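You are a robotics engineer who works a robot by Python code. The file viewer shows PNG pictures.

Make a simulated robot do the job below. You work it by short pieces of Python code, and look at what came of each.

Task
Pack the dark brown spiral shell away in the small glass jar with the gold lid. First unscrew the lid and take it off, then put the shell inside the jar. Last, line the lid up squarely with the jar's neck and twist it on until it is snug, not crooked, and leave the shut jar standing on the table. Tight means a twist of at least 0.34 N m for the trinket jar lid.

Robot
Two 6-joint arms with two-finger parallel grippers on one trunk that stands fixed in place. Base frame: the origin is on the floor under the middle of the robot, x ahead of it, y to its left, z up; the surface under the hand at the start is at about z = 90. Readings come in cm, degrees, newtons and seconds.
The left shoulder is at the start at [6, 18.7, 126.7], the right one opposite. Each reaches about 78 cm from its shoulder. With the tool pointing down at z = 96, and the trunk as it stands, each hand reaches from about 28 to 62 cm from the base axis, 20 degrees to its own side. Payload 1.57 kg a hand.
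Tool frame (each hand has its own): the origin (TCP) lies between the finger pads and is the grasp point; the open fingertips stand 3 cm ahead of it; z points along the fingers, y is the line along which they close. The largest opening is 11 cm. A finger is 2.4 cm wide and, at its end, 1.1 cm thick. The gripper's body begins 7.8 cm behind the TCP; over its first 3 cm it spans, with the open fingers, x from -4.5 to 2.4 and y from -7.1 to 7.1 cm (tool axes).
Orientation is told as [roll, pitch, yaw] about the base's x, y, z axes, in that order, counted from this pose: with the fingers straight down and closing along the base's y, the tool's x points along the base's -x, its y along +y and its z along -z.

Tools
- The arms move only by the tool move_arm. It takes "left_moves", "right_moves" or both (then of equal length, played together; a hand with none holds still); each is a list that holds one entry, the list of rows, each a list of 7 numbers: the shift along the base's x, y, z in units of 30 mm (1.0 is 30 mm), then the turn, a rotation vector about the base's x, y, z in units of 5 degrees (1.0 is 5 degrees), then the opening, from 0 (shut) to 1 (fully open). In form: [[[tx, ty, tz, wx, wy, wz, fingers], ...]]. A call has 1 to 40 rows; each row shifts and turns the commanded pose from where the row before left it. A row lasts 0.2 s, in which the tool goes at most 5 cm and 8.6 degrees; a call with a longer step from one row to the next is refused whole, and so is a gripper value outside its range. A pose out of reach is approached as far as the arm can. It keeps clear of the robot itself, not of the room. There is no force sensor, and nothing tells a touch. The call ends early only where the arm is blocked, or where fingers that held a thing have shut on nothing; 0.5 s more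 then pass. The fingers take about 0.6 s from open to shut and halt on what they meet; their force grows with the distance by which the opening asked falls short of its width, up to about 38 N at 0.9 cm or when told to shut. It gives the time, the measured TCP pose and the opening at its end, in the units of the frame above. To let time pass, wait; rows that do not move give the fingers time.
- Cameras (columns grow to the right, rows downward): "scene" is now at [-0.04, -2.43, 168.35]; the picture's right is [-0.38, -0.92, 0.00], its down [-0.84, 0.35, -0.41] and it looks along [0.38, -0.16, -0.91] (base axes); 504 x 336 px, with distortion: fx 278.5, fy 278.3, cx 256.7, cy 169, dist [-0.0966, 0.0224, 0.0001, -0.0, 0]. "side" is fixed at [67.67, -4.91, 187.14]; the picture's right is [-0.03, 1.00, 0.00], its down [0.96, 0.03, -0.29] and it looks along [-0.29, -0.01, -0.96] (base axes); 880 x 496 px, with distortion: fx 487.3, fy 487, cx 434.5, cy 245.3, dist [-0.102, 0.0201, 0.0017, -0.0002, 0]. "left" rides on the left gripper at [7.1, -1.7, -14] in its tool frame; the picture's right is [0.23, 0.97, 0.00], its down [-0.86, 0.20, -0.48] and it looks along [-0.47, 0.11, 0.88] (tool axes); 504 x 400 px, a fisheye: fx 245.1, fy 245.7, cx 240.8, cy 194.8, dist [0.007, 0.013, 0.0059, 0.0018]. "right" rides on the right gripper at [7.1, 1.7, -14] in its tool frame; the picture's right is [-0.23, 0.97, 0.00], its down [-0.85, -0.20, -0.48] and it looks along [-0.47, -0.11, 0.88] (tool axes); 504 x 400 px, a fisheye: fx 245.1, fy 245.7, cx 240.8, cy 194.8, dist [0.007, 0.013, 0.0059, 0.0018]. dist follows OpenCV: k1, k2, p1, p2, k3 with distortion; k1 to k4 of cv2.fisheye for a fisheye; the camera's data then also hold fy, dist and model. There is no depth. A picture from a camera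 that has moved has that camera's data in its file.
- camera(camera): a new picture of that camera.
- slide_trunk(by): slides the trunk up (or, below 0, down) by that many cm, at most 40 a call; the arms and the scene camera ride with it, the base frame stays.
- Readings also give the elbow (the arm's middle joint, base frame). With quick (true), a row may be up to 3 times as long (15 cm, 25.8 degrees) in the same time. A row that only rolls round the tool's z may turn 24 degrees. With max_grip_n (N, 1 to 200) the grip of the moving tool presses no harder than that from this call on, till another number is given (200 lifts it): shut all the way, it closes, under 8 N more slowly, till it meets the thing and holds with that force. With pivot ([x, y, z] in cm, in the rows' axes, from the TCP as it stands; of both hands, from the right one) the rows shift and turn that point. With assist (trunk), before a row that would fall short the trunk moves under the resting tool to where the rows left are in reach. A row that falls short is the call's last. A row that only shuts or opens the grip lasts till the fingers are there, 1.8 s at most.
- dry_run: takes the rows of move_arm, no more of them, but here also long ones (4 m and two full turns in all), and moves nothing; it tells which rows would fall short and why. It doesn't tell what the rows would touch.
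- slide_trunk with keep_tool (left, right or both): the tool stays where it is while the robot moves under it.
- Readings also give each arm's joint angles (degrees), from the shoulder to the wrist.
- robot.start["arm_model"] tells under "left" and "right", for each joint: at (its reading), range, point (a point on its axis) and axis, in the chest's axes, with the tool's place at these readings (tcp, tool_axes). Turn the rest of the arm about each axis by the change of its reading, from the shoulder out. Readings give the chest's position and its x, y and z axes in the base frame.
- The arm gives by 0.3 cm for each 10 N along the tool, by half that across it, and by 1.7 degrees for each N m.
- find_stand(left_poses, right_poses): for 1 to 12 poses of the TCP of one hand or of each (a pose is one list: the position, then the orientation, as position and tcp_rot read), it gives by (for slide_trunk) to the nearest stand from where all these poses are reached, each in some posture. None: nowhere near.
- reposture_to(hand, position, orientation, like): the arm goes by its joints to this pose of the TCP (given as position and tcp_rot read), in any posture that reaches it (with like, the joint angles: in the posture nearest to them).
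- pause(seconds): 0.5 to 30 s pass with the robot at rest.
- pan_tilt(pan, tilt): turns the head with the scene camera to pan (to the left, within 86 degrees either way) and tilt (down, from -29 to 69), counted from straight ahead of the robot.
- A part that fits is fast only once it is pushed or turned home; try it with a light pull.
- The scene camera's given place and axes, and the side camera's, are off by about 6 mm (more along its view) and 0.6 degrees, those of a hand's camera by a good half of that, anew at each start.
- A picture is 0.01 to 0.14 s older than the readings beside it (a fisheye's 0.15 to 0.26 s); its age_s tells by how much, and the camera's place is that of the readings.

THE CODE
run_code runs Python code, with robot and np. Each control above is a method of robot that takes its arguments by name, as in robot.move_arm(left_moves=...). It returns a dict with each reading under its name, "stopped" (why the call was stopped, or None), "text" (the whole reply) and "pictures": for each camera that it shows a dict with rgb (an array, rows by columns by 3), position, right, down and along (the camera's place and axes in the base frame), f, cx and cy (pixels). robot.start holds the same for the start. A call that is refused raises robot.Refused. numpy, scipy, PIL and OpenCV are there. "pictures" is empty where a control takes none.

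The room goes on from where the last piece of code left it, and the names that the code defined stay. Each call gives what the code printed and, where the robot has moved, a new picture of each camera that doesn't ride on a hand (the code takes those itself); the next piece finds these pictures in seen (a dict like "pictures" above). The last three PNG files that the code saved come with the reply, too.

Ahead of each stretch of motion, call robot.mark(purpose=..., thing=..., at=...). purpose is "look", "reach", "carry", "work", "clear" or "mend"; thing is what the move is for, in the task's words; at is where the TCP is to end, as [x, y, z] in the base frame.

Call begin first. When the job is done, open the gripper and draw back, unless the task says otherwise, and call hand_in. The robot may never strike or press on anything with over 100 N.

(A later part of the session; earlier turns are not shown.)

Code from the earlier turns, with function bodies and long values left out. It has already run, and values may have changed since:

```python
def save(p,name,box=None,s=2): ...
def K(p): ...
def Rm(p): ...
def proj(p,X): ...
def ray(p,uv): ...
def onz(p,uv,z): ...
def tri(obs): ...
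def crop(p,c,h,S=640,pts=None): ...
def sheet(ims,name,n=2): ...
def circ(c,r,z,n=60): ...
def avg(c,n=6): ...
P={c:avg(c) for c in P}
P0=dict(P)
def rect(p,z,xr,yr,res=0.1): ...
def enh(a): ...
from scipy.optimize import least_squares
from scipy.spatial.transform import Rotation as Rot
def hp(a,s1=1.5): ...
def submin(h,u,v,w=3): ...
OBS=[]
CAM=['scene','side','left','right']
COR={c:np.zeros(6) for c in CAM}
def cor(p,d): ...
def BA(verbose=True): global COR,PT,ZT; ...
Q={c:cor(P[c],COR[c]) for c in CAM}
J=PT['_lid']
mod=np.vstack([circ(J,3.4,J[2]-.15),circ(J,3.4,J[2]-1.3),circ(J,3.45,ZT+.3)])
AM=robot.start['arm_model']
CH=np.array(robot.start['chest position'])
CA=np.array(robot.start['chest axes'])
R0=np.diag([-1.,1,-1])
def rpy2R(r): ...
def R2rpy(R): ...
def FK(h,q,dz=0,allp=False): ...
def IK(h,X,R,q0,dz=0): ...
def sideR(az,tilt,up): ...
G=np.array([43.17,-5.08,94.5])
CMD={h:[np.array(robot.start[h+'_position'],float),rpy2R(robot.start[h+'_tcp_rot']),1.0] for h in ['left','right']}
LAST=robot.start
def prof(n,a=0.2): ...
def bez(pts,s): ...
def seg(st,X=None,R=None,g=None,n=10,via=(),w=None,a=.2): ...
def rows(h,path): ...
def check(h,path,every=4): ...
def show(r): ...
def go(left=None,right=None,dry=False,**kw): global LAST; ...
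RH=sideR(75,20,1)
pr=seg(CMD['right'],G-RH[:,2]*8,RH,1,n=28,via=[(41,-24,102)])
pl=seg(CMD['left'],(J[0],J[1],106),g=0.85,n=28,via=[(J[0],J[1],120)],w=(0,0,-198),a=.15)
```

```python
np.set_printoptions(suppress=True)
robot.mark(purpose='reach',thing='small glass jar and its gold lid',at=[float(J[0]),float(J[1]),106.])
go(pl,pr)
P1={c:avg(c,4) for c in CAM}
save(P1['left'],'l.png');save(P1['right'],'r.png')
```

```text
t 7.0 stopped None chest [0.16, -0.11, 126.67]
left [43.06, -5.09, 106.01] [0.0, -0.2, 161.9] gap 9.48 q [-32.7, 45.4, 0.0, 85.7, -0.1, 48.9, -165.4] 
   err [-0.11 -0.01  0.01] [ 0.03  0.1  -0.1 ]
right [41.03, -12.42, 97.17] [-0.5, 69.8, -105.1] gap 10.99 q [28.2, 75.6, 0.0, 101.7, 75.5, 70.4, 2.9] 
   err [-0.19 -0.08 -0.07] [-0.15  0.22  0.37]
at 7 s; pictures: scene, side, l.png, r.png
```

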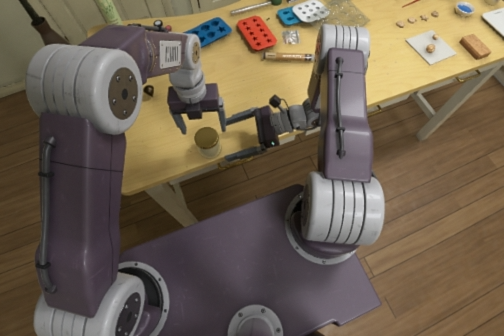

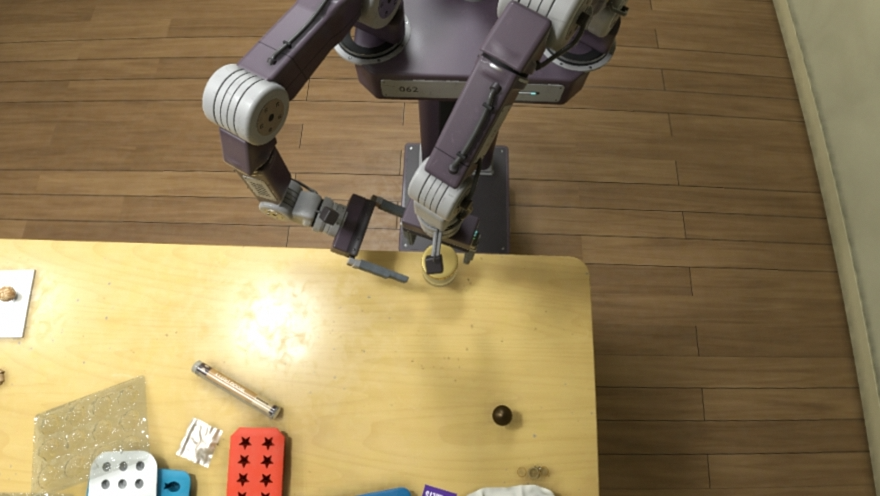

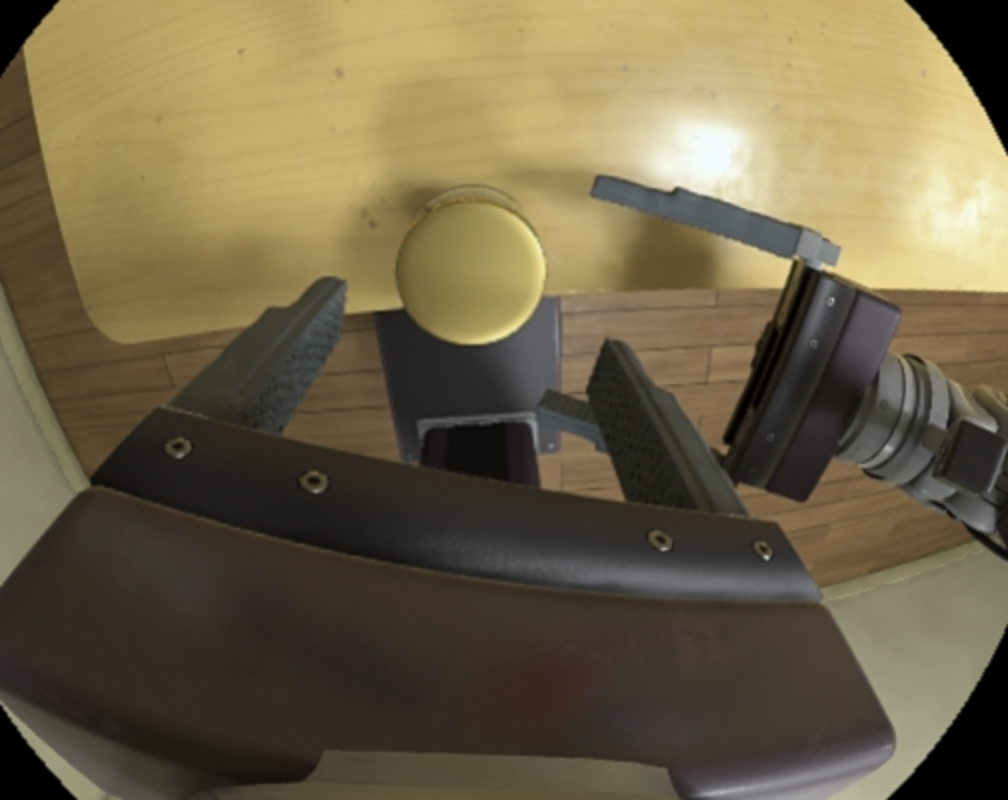

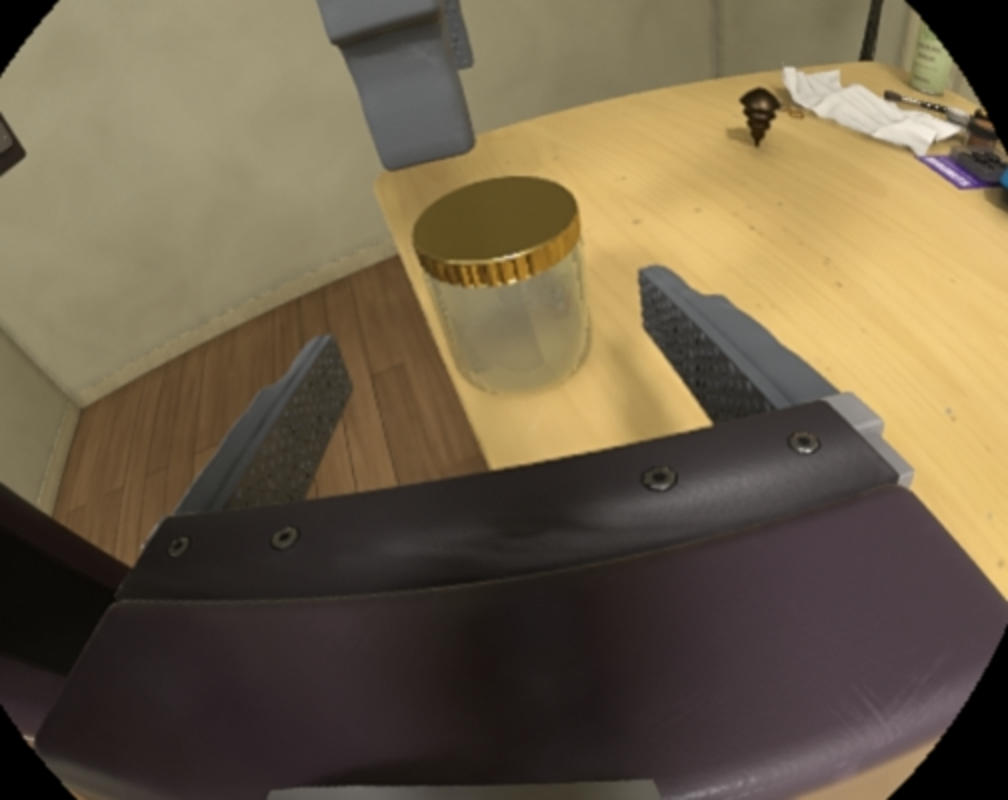

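```python
def addobs(c,p,guess):
    h=hp(p['rgb'],0.9)
    for n,uv in guess.items():
        OBS.append((c,p,n,np.array(submin(h,*uv,w=2))))
for c in ['left','right']:
    q=cor(P1[c],COR[c])
    print(c,{n:(proj(q,PT[n])[0]*2).round(0).tolist() for n in PT})
sheet([crop(P1['left'],(236,133),50),crop(P1['right'],(250,140),60),crop(P1['right'],(380,58),20)],'jar.png')
```

```text
left {'A': [702.0, 165.0], 'B': [719.0, 120.0], 'C': [345.0, 98.0], 'D': [245.0, 76.0], 'E': [163.0, 142.0], 'F': [702.0, -8.0], 'G': [352.0, 22.0], 'H': [773.0, -75.0], 'I': [379.0, 251.0], 'J': [77.0, 18.0], 'K': [148.0, 201.0], 'L': [537.0, -41.0], '_lid': [478.0, 309.0]}
right {'A': [770.0, 515.0], 'B': [840.0, 503.0], 'C': [618.0, 217.0], 'D': [608.0, 175.0], 'E': [542.0, 156.0], 'F': [936.0, 407.0], 'G': [681.0, 205.0], 'H': [1058.0, 440.0], 'I': [490.0, 270.0], 'J': [613.0, 113.0], 'K': [495.0, 160.0], 'L': [823.0, 278.0], '_lid': [462.0, 210.0]}
at 7 s; pictures: jar.png
```

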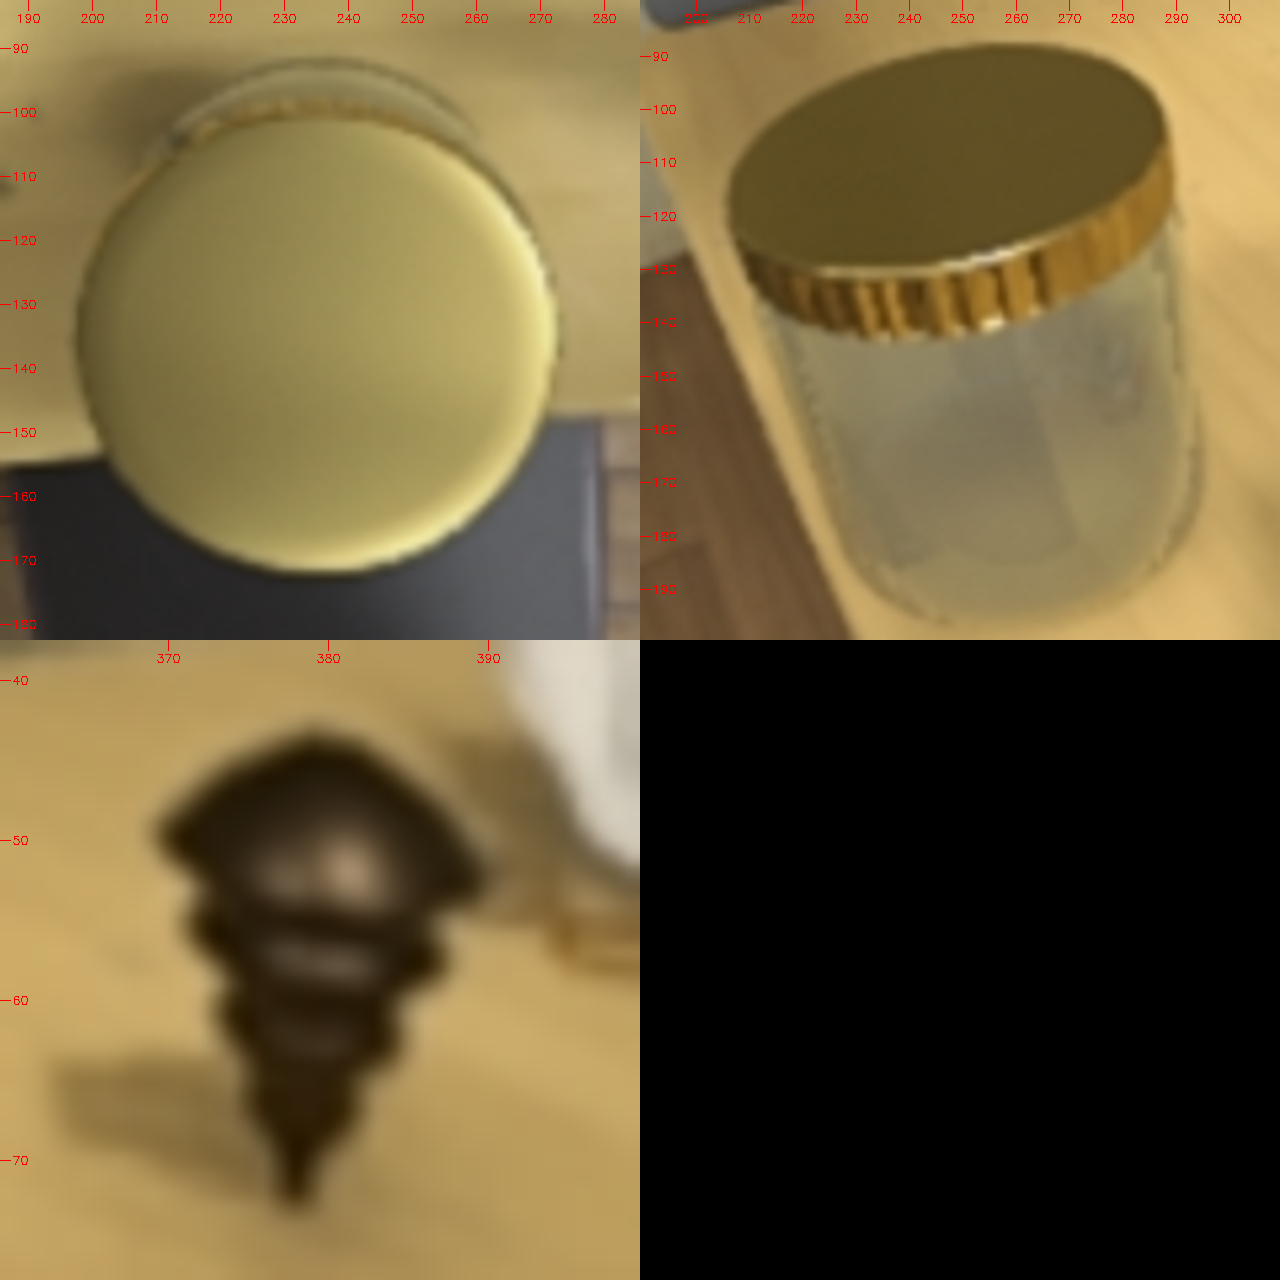

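```python
for c in CAM: print(c,{k:v for k,v in P1[c].items() if k in('position','right','down','along','age_s','cx','cy')})
print(onz(P1['left'],(235.5,136),99),tri([(P1['left'],(235.5,136)),(P1['right'],(247.5,107))]))
print(J,PT['_lid'])
def tips(r,h):
    R=rpy2R(r[h+'_tcp_rot']);X=np.array(r[h+'_position']);g=r[h+'_finger_gap']/2
    return np.array([X+R@[sx,sy*(g+t),3] for sx in(-1.2,1.2) for sy in (-1,1) for t in (0,1.1)])
T=np.vstack([tips(LAST,'left'),tips(LAST,'right'),circ(J,3.4,J[2])])
sheet([crop(P1[c],cc,h,pts=proj(P1[c],T)) for c,cc,h in [('scene',(208,135),50),('side',(430,245),60),('left',(240,160),100),('right',(250,110),100)]],'jar.png')
```

```text
scene {'position': array([ -0.03,  -2.56, 168.35]), 'right': array([-0.3821, -0.9241, -0.0005]), 'down': array([-0.8445,  0.3494, -0.4059]), 'along': array([ 0.3752, -0.1547, -0.9139]), 'cx': 256.7, 'cy': 169.0, 'age_s': 0.042}
side {'position': array([ 67.67,  -4.91, 187.14]), 'right': array([-0.0289,  0.9996,  0.    ]), 'down': array([ 0.9561,  0.0277, -0.2918]), 'along': array([-0.2917, -0.0084, -0.9565]), 'cx': 434.5, 'cy': 245.3, 'age_s': 0.037}
left {'position': array([ 50.43,  -5.7 , 120.05]), 'right': array([-0.0878, -0.9961, -0.0019]), 'down': array([-0.8753,  0.0762,  0.4774]), 'along': array([-0.4755,  0.0437, -0.8786]), 'cx': 240.8, 'cy': 194.8, 'age_s': 0.188}
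right {'position': array([ 40.08, -23.1 , 108.5 ]), 'right': array([ 0.9214, -0.3238, -0.2149]), 'down': array([-0.3835, -0.668 , -0.6378]), 'along': array([ 0.063 ,  0.6701, -0.7396]), 'cx': 240.8, 'cy': 194.8, 'age_s': 0.185}
[44.92816966 -4.70426289 99.        ] (array([44.7550995 , -4.67880866, 98.23352536]), [array([ 0.1, -0.3]), array([-0.3, -0. ])])
[43.17218854 -5.07906712 99.0181273 ] [43.17218854 -5.07906712 99.0181273 ]
at 7 s; pictures: jar.png
```

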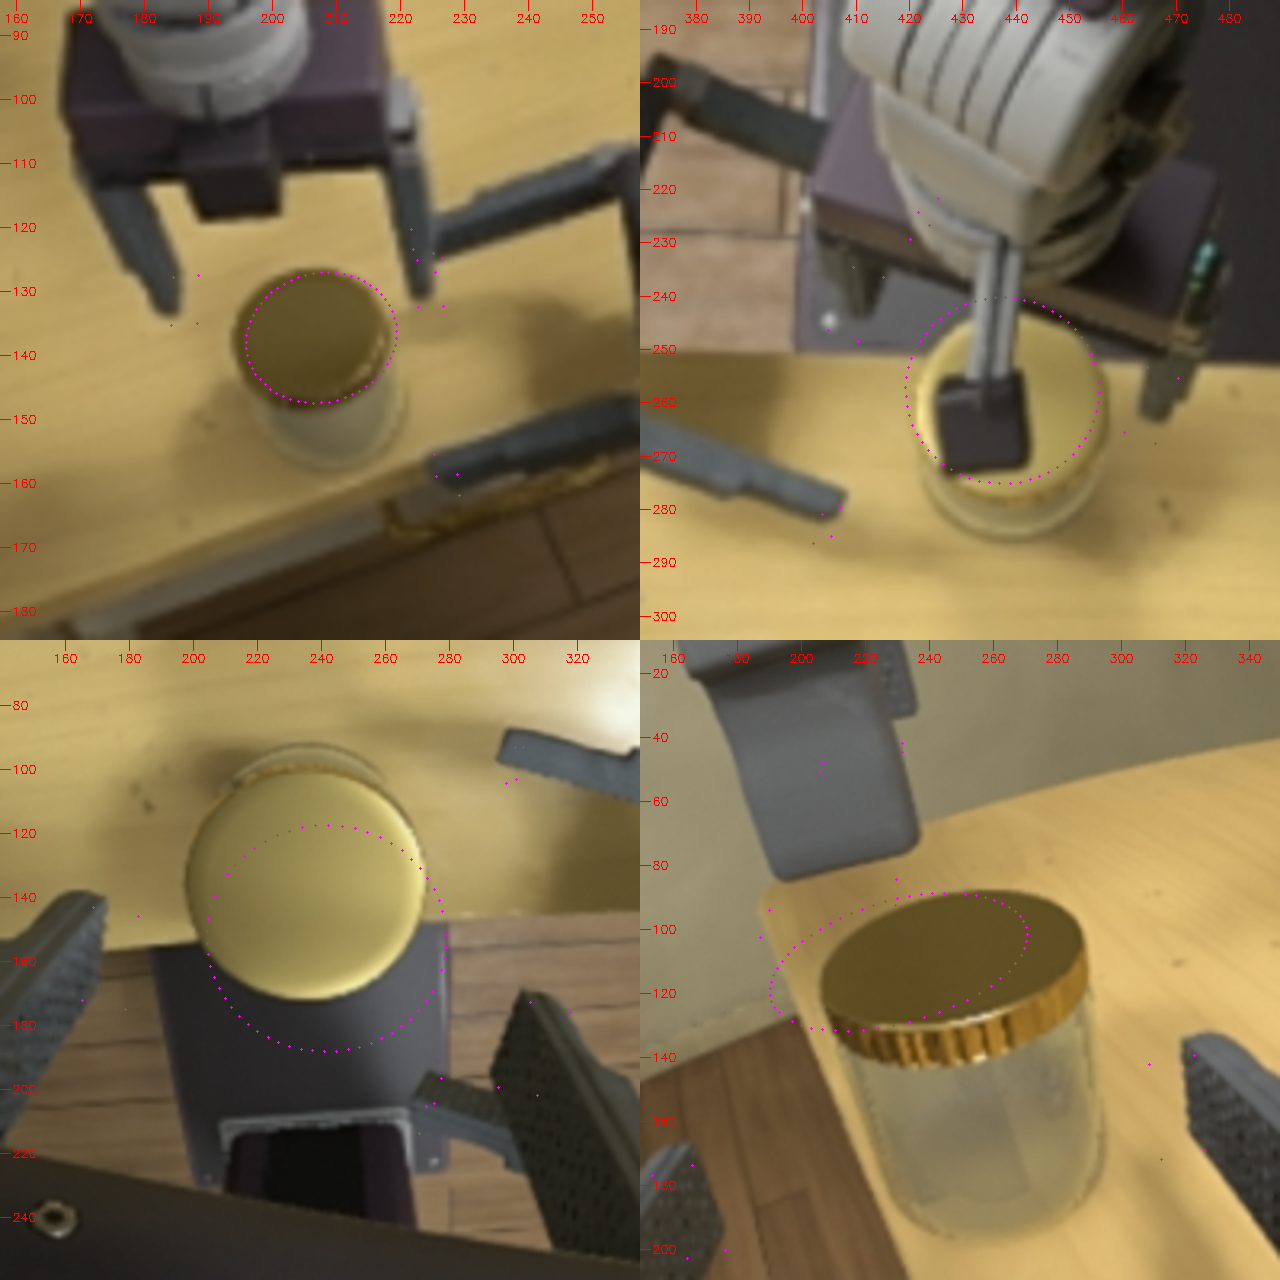

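```python
for r in (robot.start,LAST):
  for h in CMD:
    X,R=FK(h,r[h+'_joint angles']);print(h,X.round(2),R2rpy(R).round(2),r[h+'_position'],r[h+'_tcp_rot'],r['chest axes'])
sheet([enh(rect(p,91,(35,85),(-35,30))) for p in [P1['left'],P1['right'],P0['left'],P0['right']]],'rect.png')
sheet([enh(rect(p,91,(35,85),(-35,30))) for p in [P1['scene'],P1['side'],P0['scene'],P0['side']]],'rect2.png')
```

```text
left [ 45.    12.5  123.96] [-0.01 -0.1  -0.01] [45.16, 12.56, 123.87] [0.0, -0.1, 0.0] [[1.0, -0.0002, -0.0014], [0.0002, 1.0, 0.0003], [0.0014, -0.0003, 1.0]]
right [ 44.67 -24.57 121.24] [-0.02 -0.1  -0.01] [44.9, -24.34, 121.24] [0.0, 0.0, 0.0] [[1.0, -0.0002, -0.0014], [0.0002, 1.0, 0.0003], [0.0014, -0.0003, 1.0]]
left [ 42.81  -5.03 106.09] [ -0.07   0.02 161.83] [43.06, -5.09, 106.01] [0.0, -0.2, 161.9] [[1.0, 0.0, -0.0015], [0.0, 1.0, 0.0011], [0.0015, -0.0011, 1.0]]
right [ 40.79 -12.39  97.23] [  -0.32   69.75 -105.  ] [41.03, -12.42, 97.17] [-0.5, 69.8, -105.1] [[1.0, 0.0, -0.0015], [0.0, 1.0, 0.0011], [0.0015, -0.0011, 1.0]]
at 7 s; pictures: rect.png, rect2.png
```

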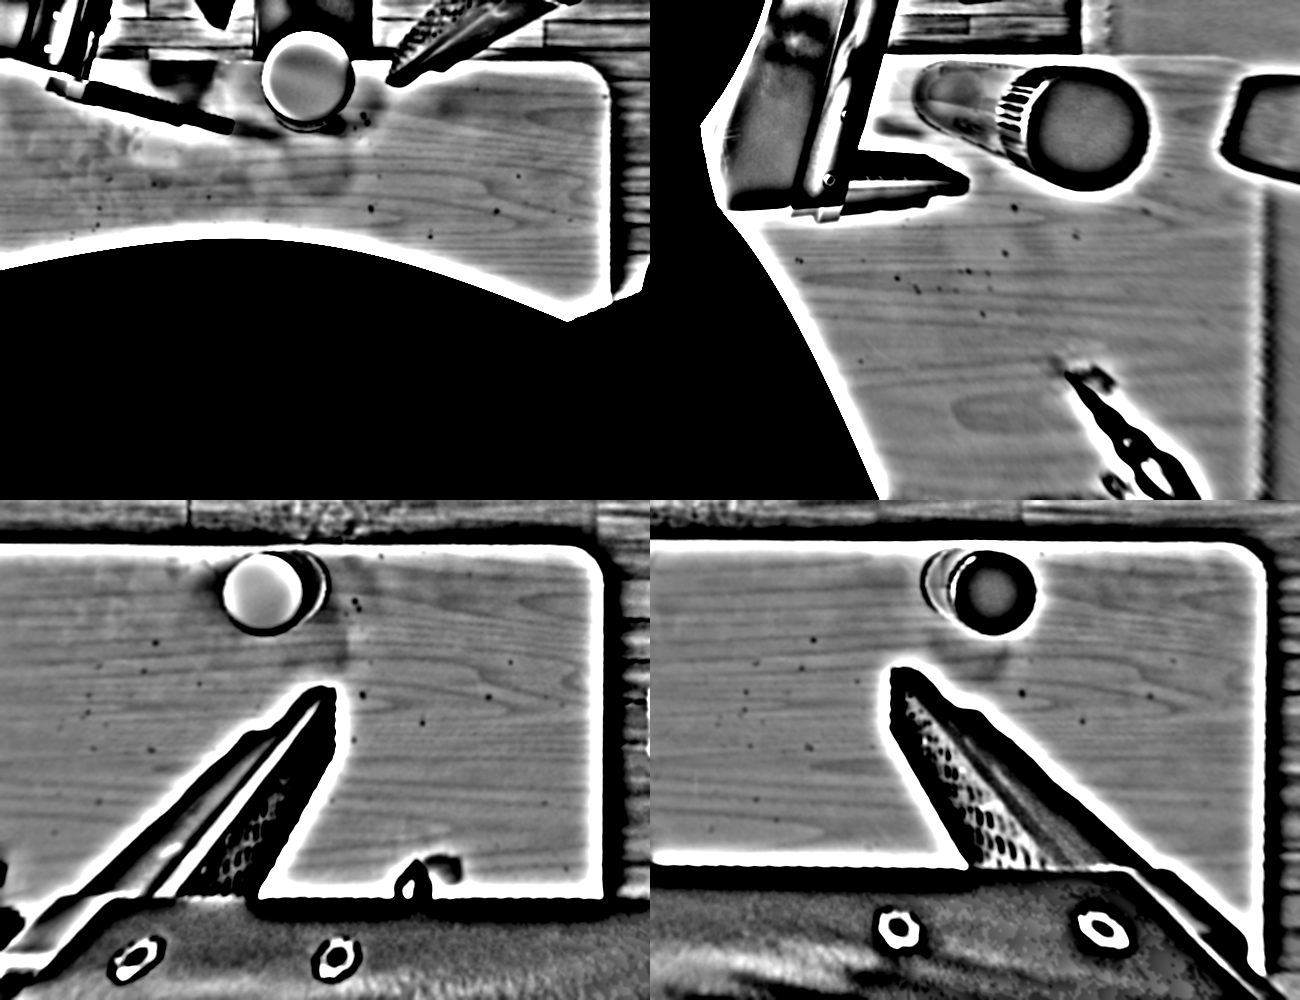

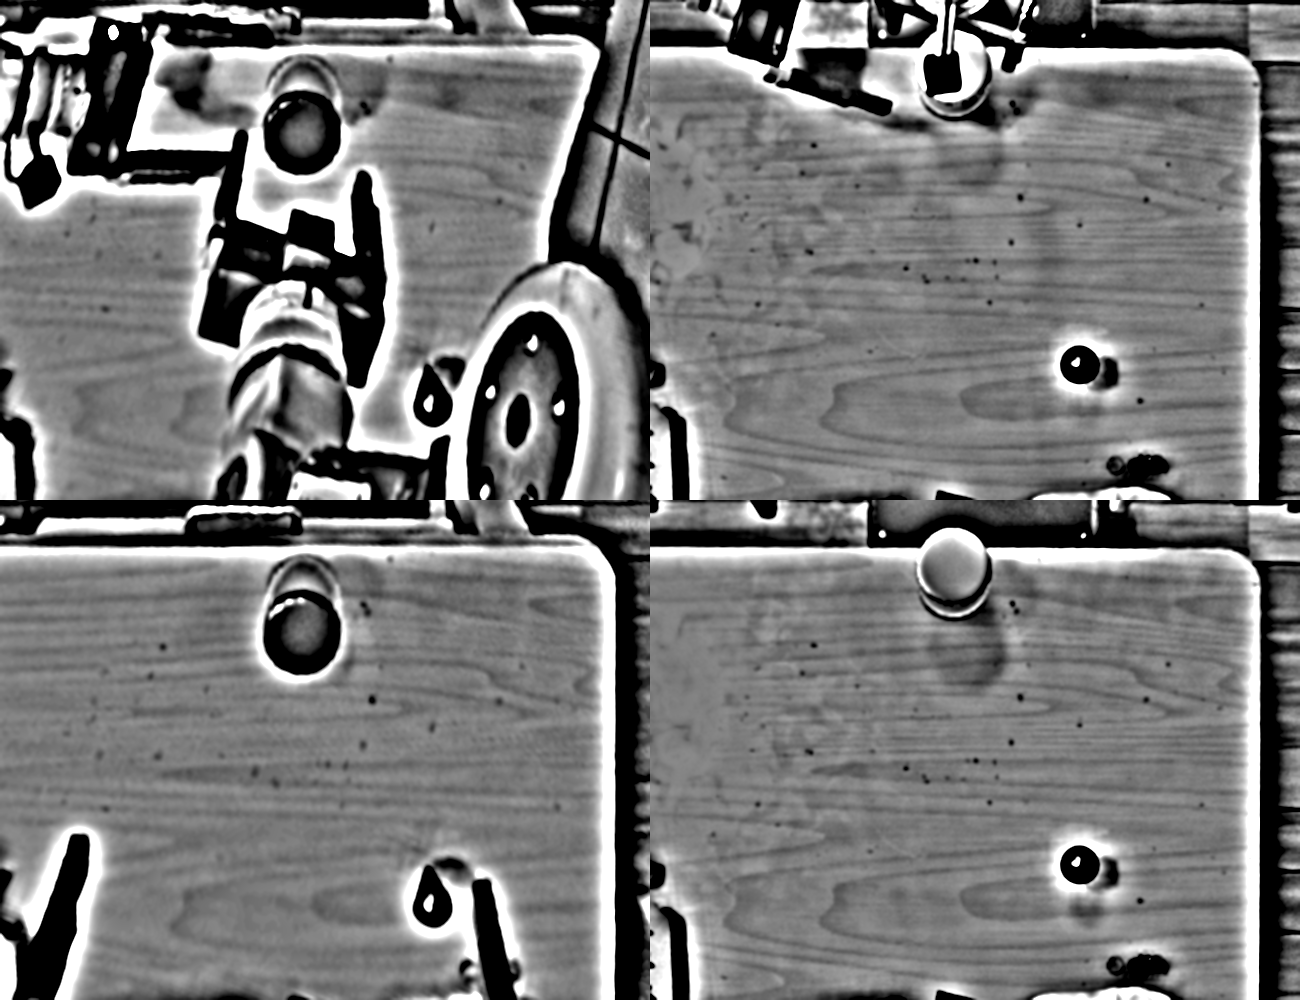

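```python
def addrect(c,p,d,z=91):
    h=hp(rect(p,z,(35,85),(-35,30)))
    for n,uv in d.items():
        u,v=submin(h,*uv,w=2); OBS.append((c,p,n,proj(p,[35+v*.1,-35+u*.1,z])[0]))
addrect('left',P1['left'],dict(C=(371,209),D=(430,236),E=(496,211),K=(519,176),I=(364,115),B=(154,184)))
addrect('right',P1['right'],dict(C=(364,208),D=(426,236),G=(355,253),L=(247,278),F=(149,261)))
def fitc(pts):
    A=np.c_[2*pts[:,:2],np.ones(len(pts))];s=np.linalg.lstsq(A,(pts[:,:2]**2).sum(1),rcond=None)[0];return s[:2],np.sqrt(s[2]+s[0]**2+s[1]**2)
def unc(c,h,xy,S=640,off=(0,0)):
    xy=np.array(xy,float)-off;return xy*(2*h/S)+[int(c[0]-h),int(c[1]-h)]-.5
eL=unc((236,133),50,[(76,345),(320,574),(563,340),(320,114),(135,500),(500,500),(150,188),(495,188)])
eR=unc((250,140),60,[(727,205),(800,106),(1000,43),(1168,125),(1100,213),(880,277),(1000,258),(770,260),(1120,66)],off=(640,0))
for c,e in [('left',eL),('right',eR)]:
    cc,rr=fitc(onz(P1[c],e,98.3));print(c,cc,rr);OBS.append((c,P1[c],'_lid',proj(P1[c],[*cc,98.3])[0]))
def BA(ps=(.1,.1)):
    global COR,PT,ZT,PC
    names=sorted({o[2] for o in OBS}); pics=[]
    for o in OBS:
        if not any(o[1] is p for p in pics): pics.append(o[1])
    pid=[[o[1] is p for p in pics].index(True) for o in OBS]; nb=25+3*len(names)
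    x0=np.r_[np.zeros(24),91,np.concatenate([tri([(o[1],o[3]) for o in OBS if o[2]==n])[0] for n in names]),np.zeros(6*len(pics))]
    def f(x):
        r=[]
        for (c,p,n,uv),j in zip(OBS,pid):
            i=CAM.index(c);k=names.index(n)
            r+=list((proj(cor(p,x[6*i:6*i+6]+x[nb+6*j:nb+6*j+6]),x[25+3*k:28+3*k])[0]-uv)/(0.6 if n[0]=='_' else 0.25 if i<2 else 0.4))
        for i in range(4):
            s=1 if i<2 else .55
            r+=list(x[6*i:6*i+6]/(s*np.array([.45,.45,.7,.45,.45,.45])))
        r+=list(x[nb:]/np.tile([ps[0]]*3+[ps[1]]*3,len(pics)))
        for k,n in enumerate(names):
            if n[0]!='_': r.append((x[27+3*k]-x[24])/0.02)
        return np.array(r)
    s=least_squares(f,x0); x=s.x
    sd=np.sqrt(np.diag(np.linalg.inv(s.jac.T@s.jac)))
    COR={c:x[6*i:6*i+6] for i,c in enumerate(CAM)}; ZT=x[24]; PT={n:x[25+3*k:28+3*k] for k,n in enumerate(names)}
    PC={id(p):x[nb+6*j:nb+6*j+6] for j,p in enumerate(pics)}
    print('cost',s.cost,len(s.fun)-len(x),'ZT',ZT,sd[24]); 
    for c in CAM: print(c,COR[c].round(2))
    print(x[nb:].reshape(-1,6).round(2))
    for k,n in enumerate(names):
        if n[0]=='_' or n=='C': print(n,PT[n].round(2),sd[25+3*k:28+3*k].round(2))
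    for j,o in enumerate(OBS):
        if np.abs(s.fun[2*j:2*j+2]).max()>2.5: print('bad',j,o[0],o[2],s.fun[2*j:2*j+2].round(1))
BA()
```

```text
left [44.54943872 -4.63461354] 3.4572890290424563
right [44.67711064 -4.68631764] 3.639079353080338
cost 18.650024001082713 92 ZT 90.16237950035321 0.17647147624619536
scene [ 0.14  0.07  0.65 -0.02 -0.05 -0.17]
side [-0.21 -0.01 -1.02  0.3   0.06 -0.01]
left [ 0.33  0.28  0.31  0.27 -0.25  0.02]
right [-0.27  0.33  0.67  0.35  0.09  0.16]
[[ 0.01  0.    0.01 -0.   -0.   -0.01]
 [-0.01 -0.   -0.02  0.01  0.   -0.  ]
 [ 0.02  0.04 -0.02  0.01 -0.01 -0.01]
 [ 0.04  0.05  0.09  0.05  0.03  0.01]
 [ 0.03  0.01  0.04  0.03 -0.04  0.01]
 [-0.08  0.01 -0.04  0.   -0.02  0.01]]
C [55.28  1.79 90.16] [0.09 0.08 0.18]
_lid [43.97 -5.03 97.94] [0.08 0.08 0.17]
at 7 s; pictures: none, as the robot has not moved
```

```python
def cq(c,p): return cor(p,COR[c]+PC.get(id(p),0))
Q={c:cq(c,P1[c]) for c in CAM}; J=PT['_lid']
for c,e in [('left',eL),('right',eR)]: print(fitc(onz(Q[c],e,J[2])))
T=np.vstack([tips(LAST,'left'),tips(LAST,'right'),circ(J,3.5,J[2]),circ(J,3.5,J[2]-1.1),circ(J,3.55,ZT+.2)])
sheet([crop(Q[c],cc,h,pts=proj(Q[c],T)) for c,cc,h in [('scene',(208,135),50),('side',(430,245),60),('left',(250,160),100),('right',(250,120),100)]],'jar.png')
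print('tip',tri([(cq('scene',P0['scene']),(152.3,96.4)),(cq('left',P0['left']),(190.5,215.5)),(Q['right'],(377.8,73.2))]))
print('ctr',tri([(cq('side',P0['side']),(501.7,415)),(Q['right'],(379.6,51.2))]))
```

```text
(array([43.91204685, -5.04259303]), np.float64(3.4944122635404673))
(array([44.01983728, -5.04677385]), np.float64(3.497055095984702))
tip (array([72.06143645,  7.26909999, 90.1014276 ]), [array([0. , 0.1]), array([-0. ,  0.1]), array([-0., -0.])])
ctr (array([72.15634225,  7.29846829, 94.22546149]), [array([ 0.1, -0.1]), array([0.1, 0. ])])
at 7 s; pictures: jar.png
```

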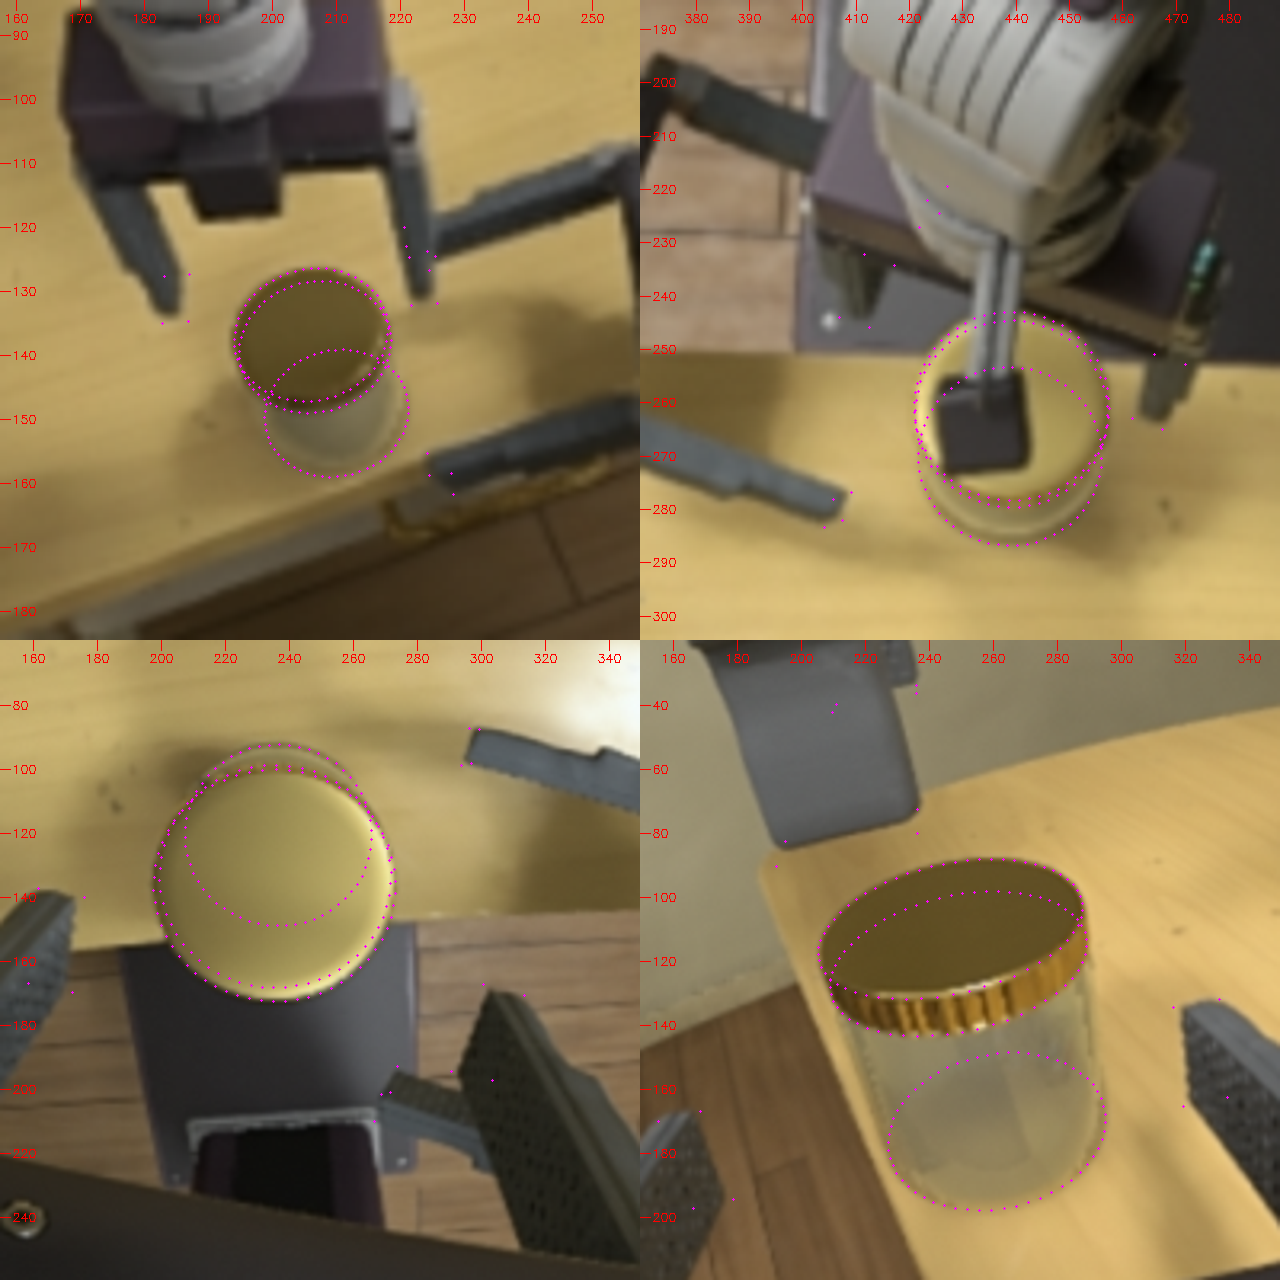

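```python
for h in CMD: CMD[h][0]=np.array(LAST[h+'_position'],float)
G=np.array([J[0],J[1],93.1])
pr=seg(CMD['right'],G-RH[:,2]*1,RH,.85,n=9,via=[G-RH[:,2]*5],a=.3)
pl=seg(CMD['left'],(J[0],J[1],100.6),g=.8,n=9,via=[(J[0],J[1],104)],a=.3)
robot.mark(purpose='reach',thing='small glass jar',at=[float(v) for v in pr[-1][0]])
go(pl,pr)
go(None,[[*CMD['right'][:2],0]],max_grip_n=35)
P2={c:avg(c,4) for c in ['left','right']}
Q={c:cq(c,P2[c]) for c in P2}
T=np.vstack([tips(LAST,'left'),tips(LAST,'right'),circ(J,3.5,J[2]),circ(J,3.5,J[2]-1.1),circ(J,3.55,ZT+.2)])
sheet([crop(Q[c],cc,h,S=800,pts=proj(Q[c],T)) for c,cc,h in [('left',(250,160),100),('right',(250,140),100)]],'jar.png')
```

```text
t 9.1 stopped None chest [0.2, -0.09, 126.67]
left [43.99, -4.89, 100.63] [-0.1, 0.1, 161.9] gap 8.91 q [-32.0, 53.4, 0.0, 83.6, -0.3, 42.8, -165.9] 
   err [0.02 0.14 0.03] [ 0.03 -0.22 -0.1 ]
right [43.64, -5.88, 93.43] [-0.2, 70.0, -104.9] gap 9.41 q [16.1, 83.1, 0.0, 95.1, 88.0, 70.0, 1.9] 
   err [-0.08  0.06 -0.01] [0.02 0.07 0.29]
t 10.1 stopped None chest [0.2, -0.07, 126.67]
left [43.99, -4.87, 100.65] [-0.1, 0.2, 161.9] gap 8.91 q [-32.0, 53.3, 0.0, 83.7, -0.3, 42.8, -165.9] 
   err [0.02 0.16 0.05] [ 0.   -0.32 -0.1 ]
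right [43.69, -5.93, 93.46] [-0.7, 70.1, -105.4] gap 7.12 q [16.2, 83.1, 0.0, 94.9, 87.8, 70.1, 2.3] 
   err [-0.03  0.01  0.02] [0.16 0.2  0.26]
at 10 s; pictures: scene, side, jar.png
```

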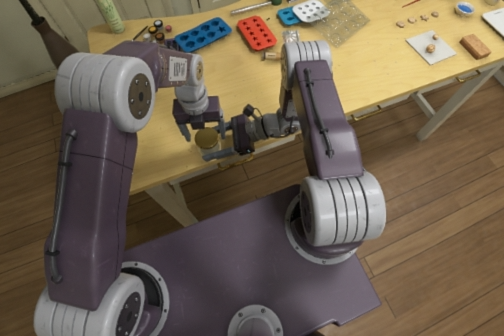

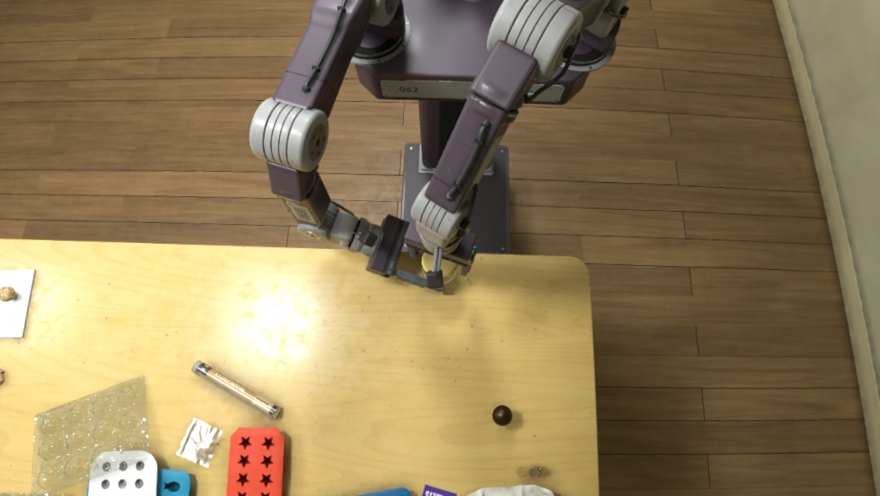

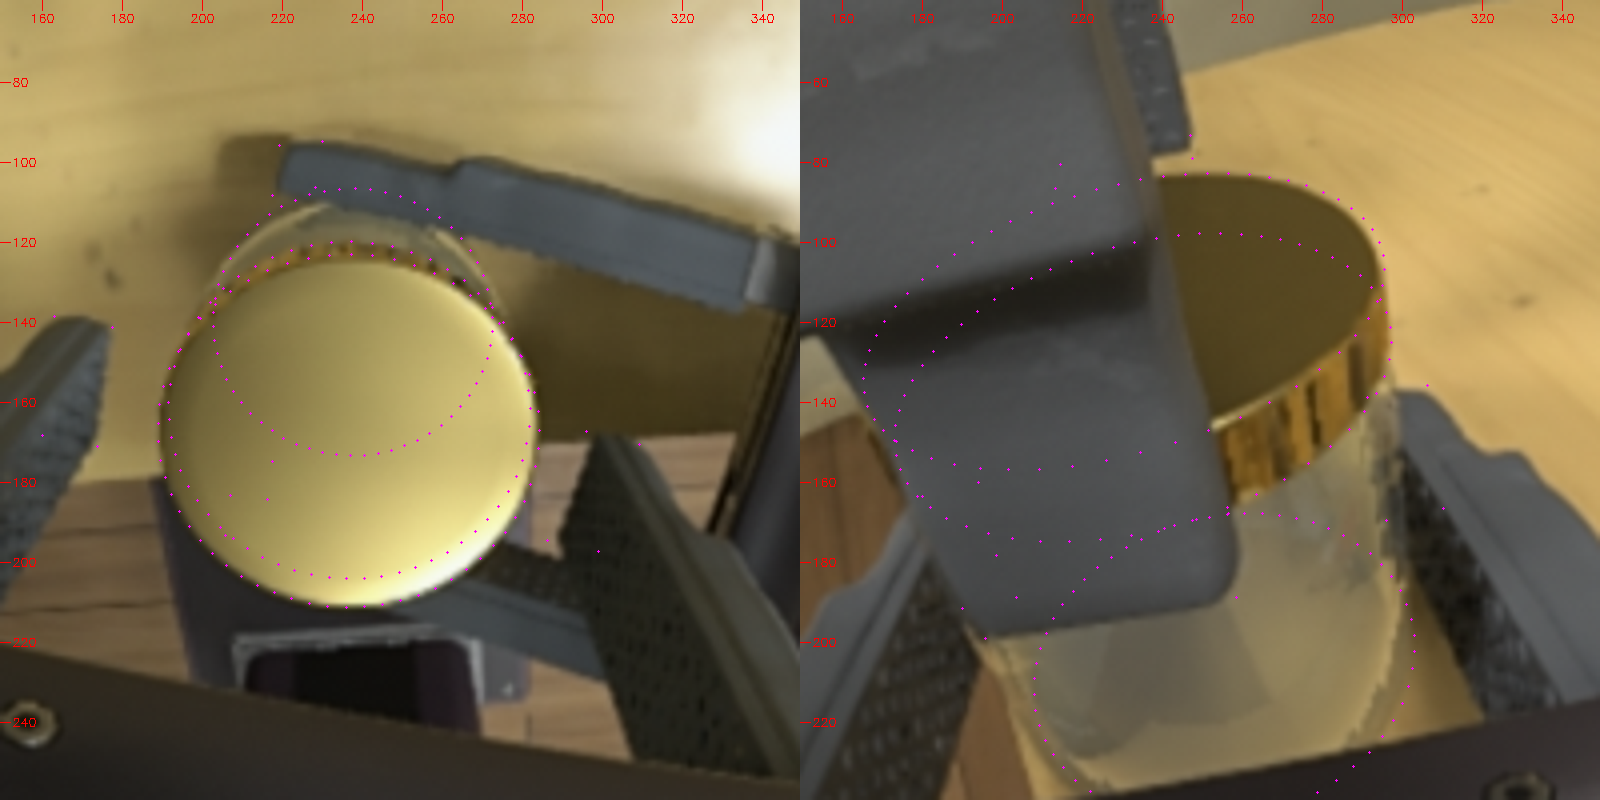

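```python
CMD['left'][0]=np.array(LAST['left_position'],float)
LG=np.array([43.95,-5.02,99.95])
robot.mark(purpose='reach',thing='gold lid',at=LG.tolist())
pl=seg(CMD['left'],LG,g=.75,n=2,a=0);pl.append([pl[-1][0],pl[-1][1],0])
go(pl,max_grip_n=30); GRIP0=LAST
def hands(n=3): return {c:avg(c,n) for c in ['left','right']}
P3=hands()
robot.mark(purpose='work',thing='gold lid',at=LG.tolist())
go(seg(CMD['left'],LG+[0,0,.06],w=(0,0,80),n=11,a=.12))
P4=hands()
def view(Ps,name='jar.png',T=None,S=640):
    ims=[]
    for Pp in Ps:
        for c,cc,h in [('left',(240,160),100),('right',(240,140),100)]:
            q=cq(c,Pp[c]);ims.append(crop(q,cc,h,S=S,pts=None if T is None else proj(q,T)))
    sheet(ims,name)
T=np.vstack([circ(J,3.5,J[2]),circ(J,3.5,J[2]-1.1)])
view([P3,P4],T=T)
```

```text
t 11.5 stopped None chest [0.18, -0.08, 126.68]
left [43.98, -5.16, 99.93] [-0.1, 0.0, 161.8] gap 6.82 q [-32.1, 54.5, 0.0, 83.0, -0.1, 42.4, -166.0] 
   err [ 0.03 -0.14 -0.02] [ 0.06 -0.13 -0.2 ]
right [43.67, -5.93, 93.42] [-0.4, 69.9, -105.2] gap 7.12 q [16.2, 83.0, 0.0, 95.0, 87.8, 69.9, 2.2] 
   err [-0.05  0.01 -0.02] [-0.06  0.16  0.18]
t 14.3 stopped None chest [0.2, -0.07, 126.67]
left [43.99, -4.97, 100.06] [-0.5, 0.2, -118.1] gap 6.82 q [-32.1, 54.4, 0.0, 82.8, -0.3, 43.1, -85.8] 
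   err [0.04 0.05 0.05] [ 0.5  0.3 -0.1]
right [43.7, -5.97, 93.43] [-0.7, 70.2, -105.4] gap 7.12 q [16.4, 83.2, 0.0, 94.7, 87.5, 70.2, 2.4] 
   err [-0.02 -0.03 -0.01] [0.26 0.18 0.26]
at 14 s; pictures: scene, side, jar.png
```

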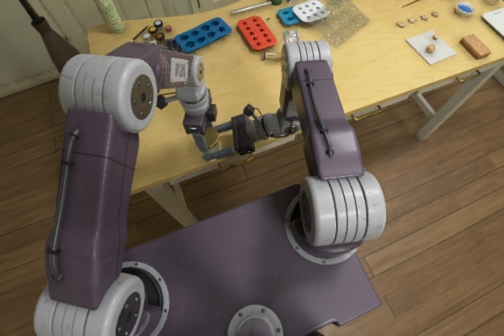

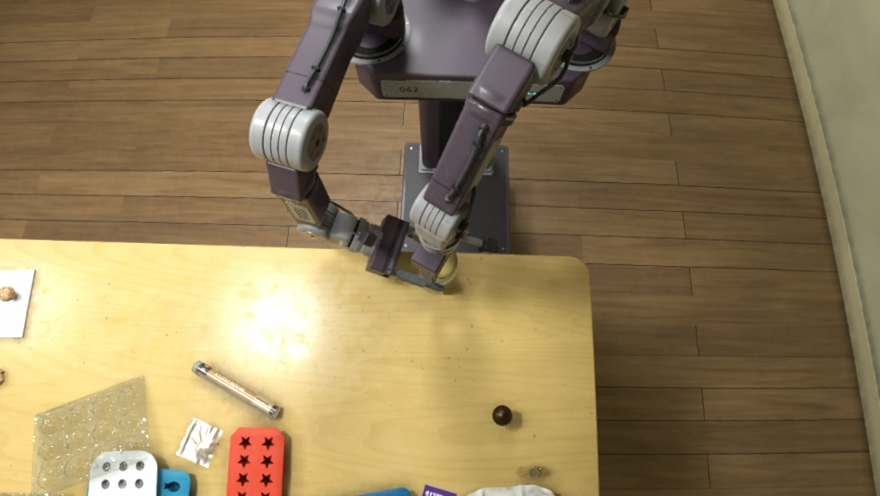

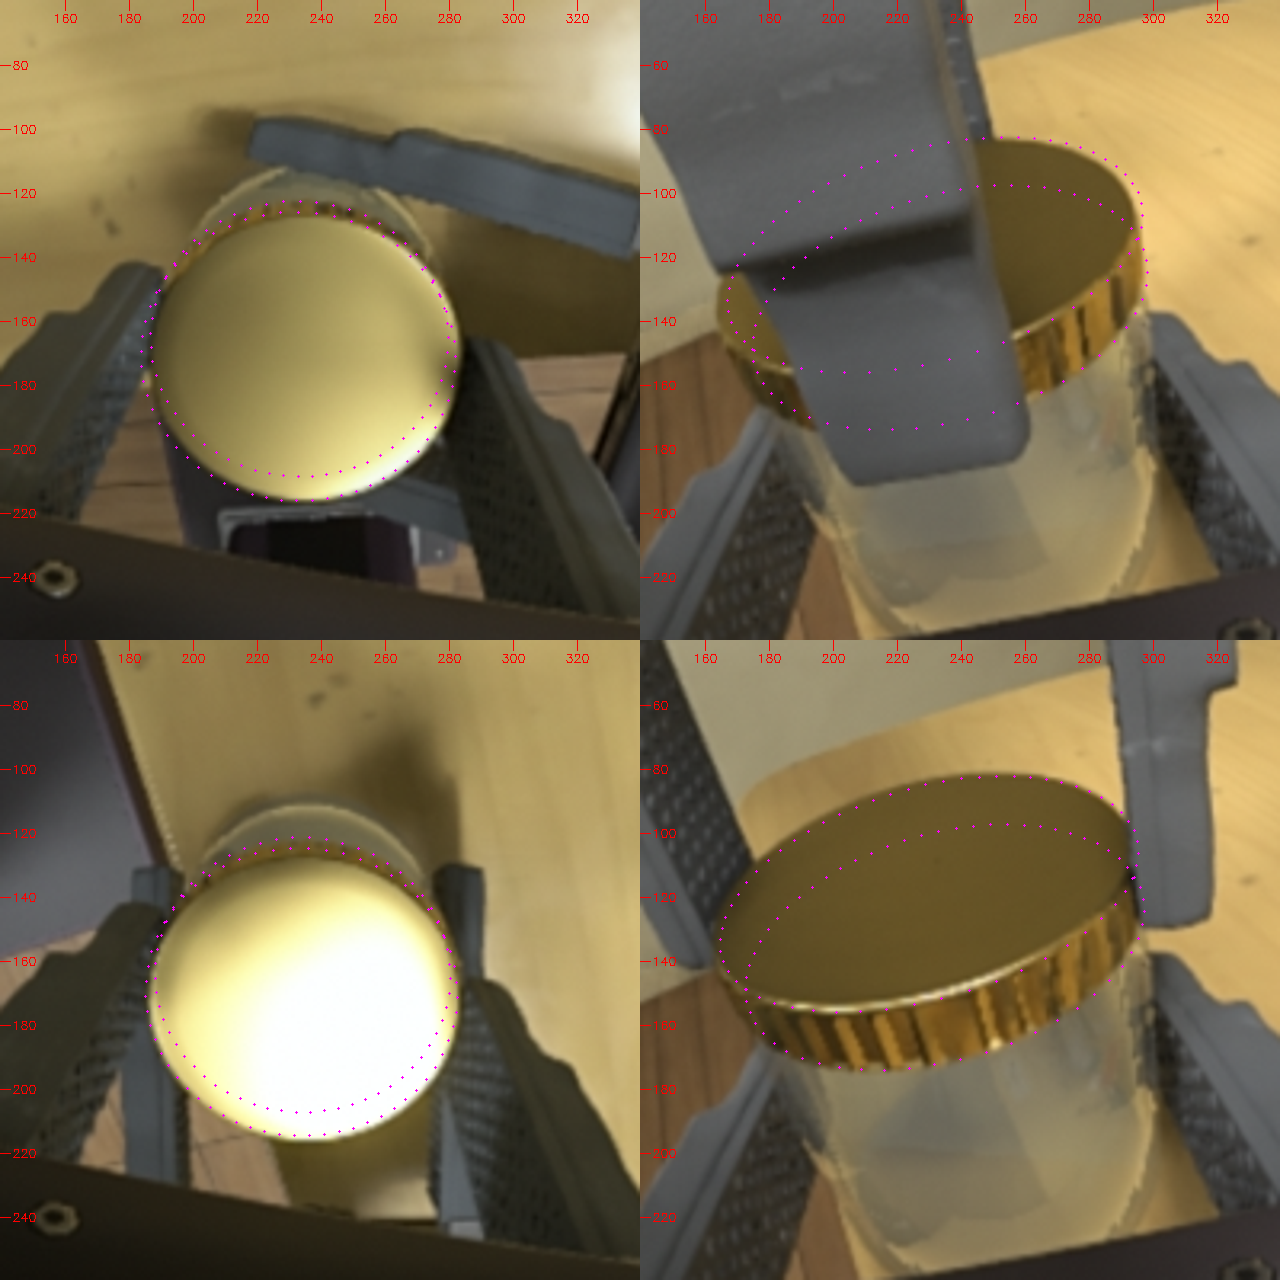

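```python
robot.mark(purpose='work',thing='gold lid',at=(LG+[0,0,.4]).tolist())
go(seg(CMD['left'],LG+[0,0,.40],w=(0,0,252),n=32,a=.06))
P5=hands()
view([P4,P5],T=T)
```

```text
t 20.9 stopped None chest [0.21, -0.09, 126.67]
left [43.93, -5.25, 100.35] [-0.2, -0.1, 133.8] gap 6.82 q [-32.3, 53.9, 0.0, 83.1, -0.2, 43.0, 166.3] 
   err [-0.02 -0.23 -0.  ] [ 0.14 -0.14 -0.2 ]
right [43.68, -5.9, 93.42] [-0.6, 70.1, -105.3] gap 7.12 q [16.3, 83.1, 0.0, 94.9, 87.7, 70.2, 2.2] 
   err [-0.04  0.04 -0.02] [0.15 0.17 0.26]
at 21 s; pictures: scene, side, jar.png
```

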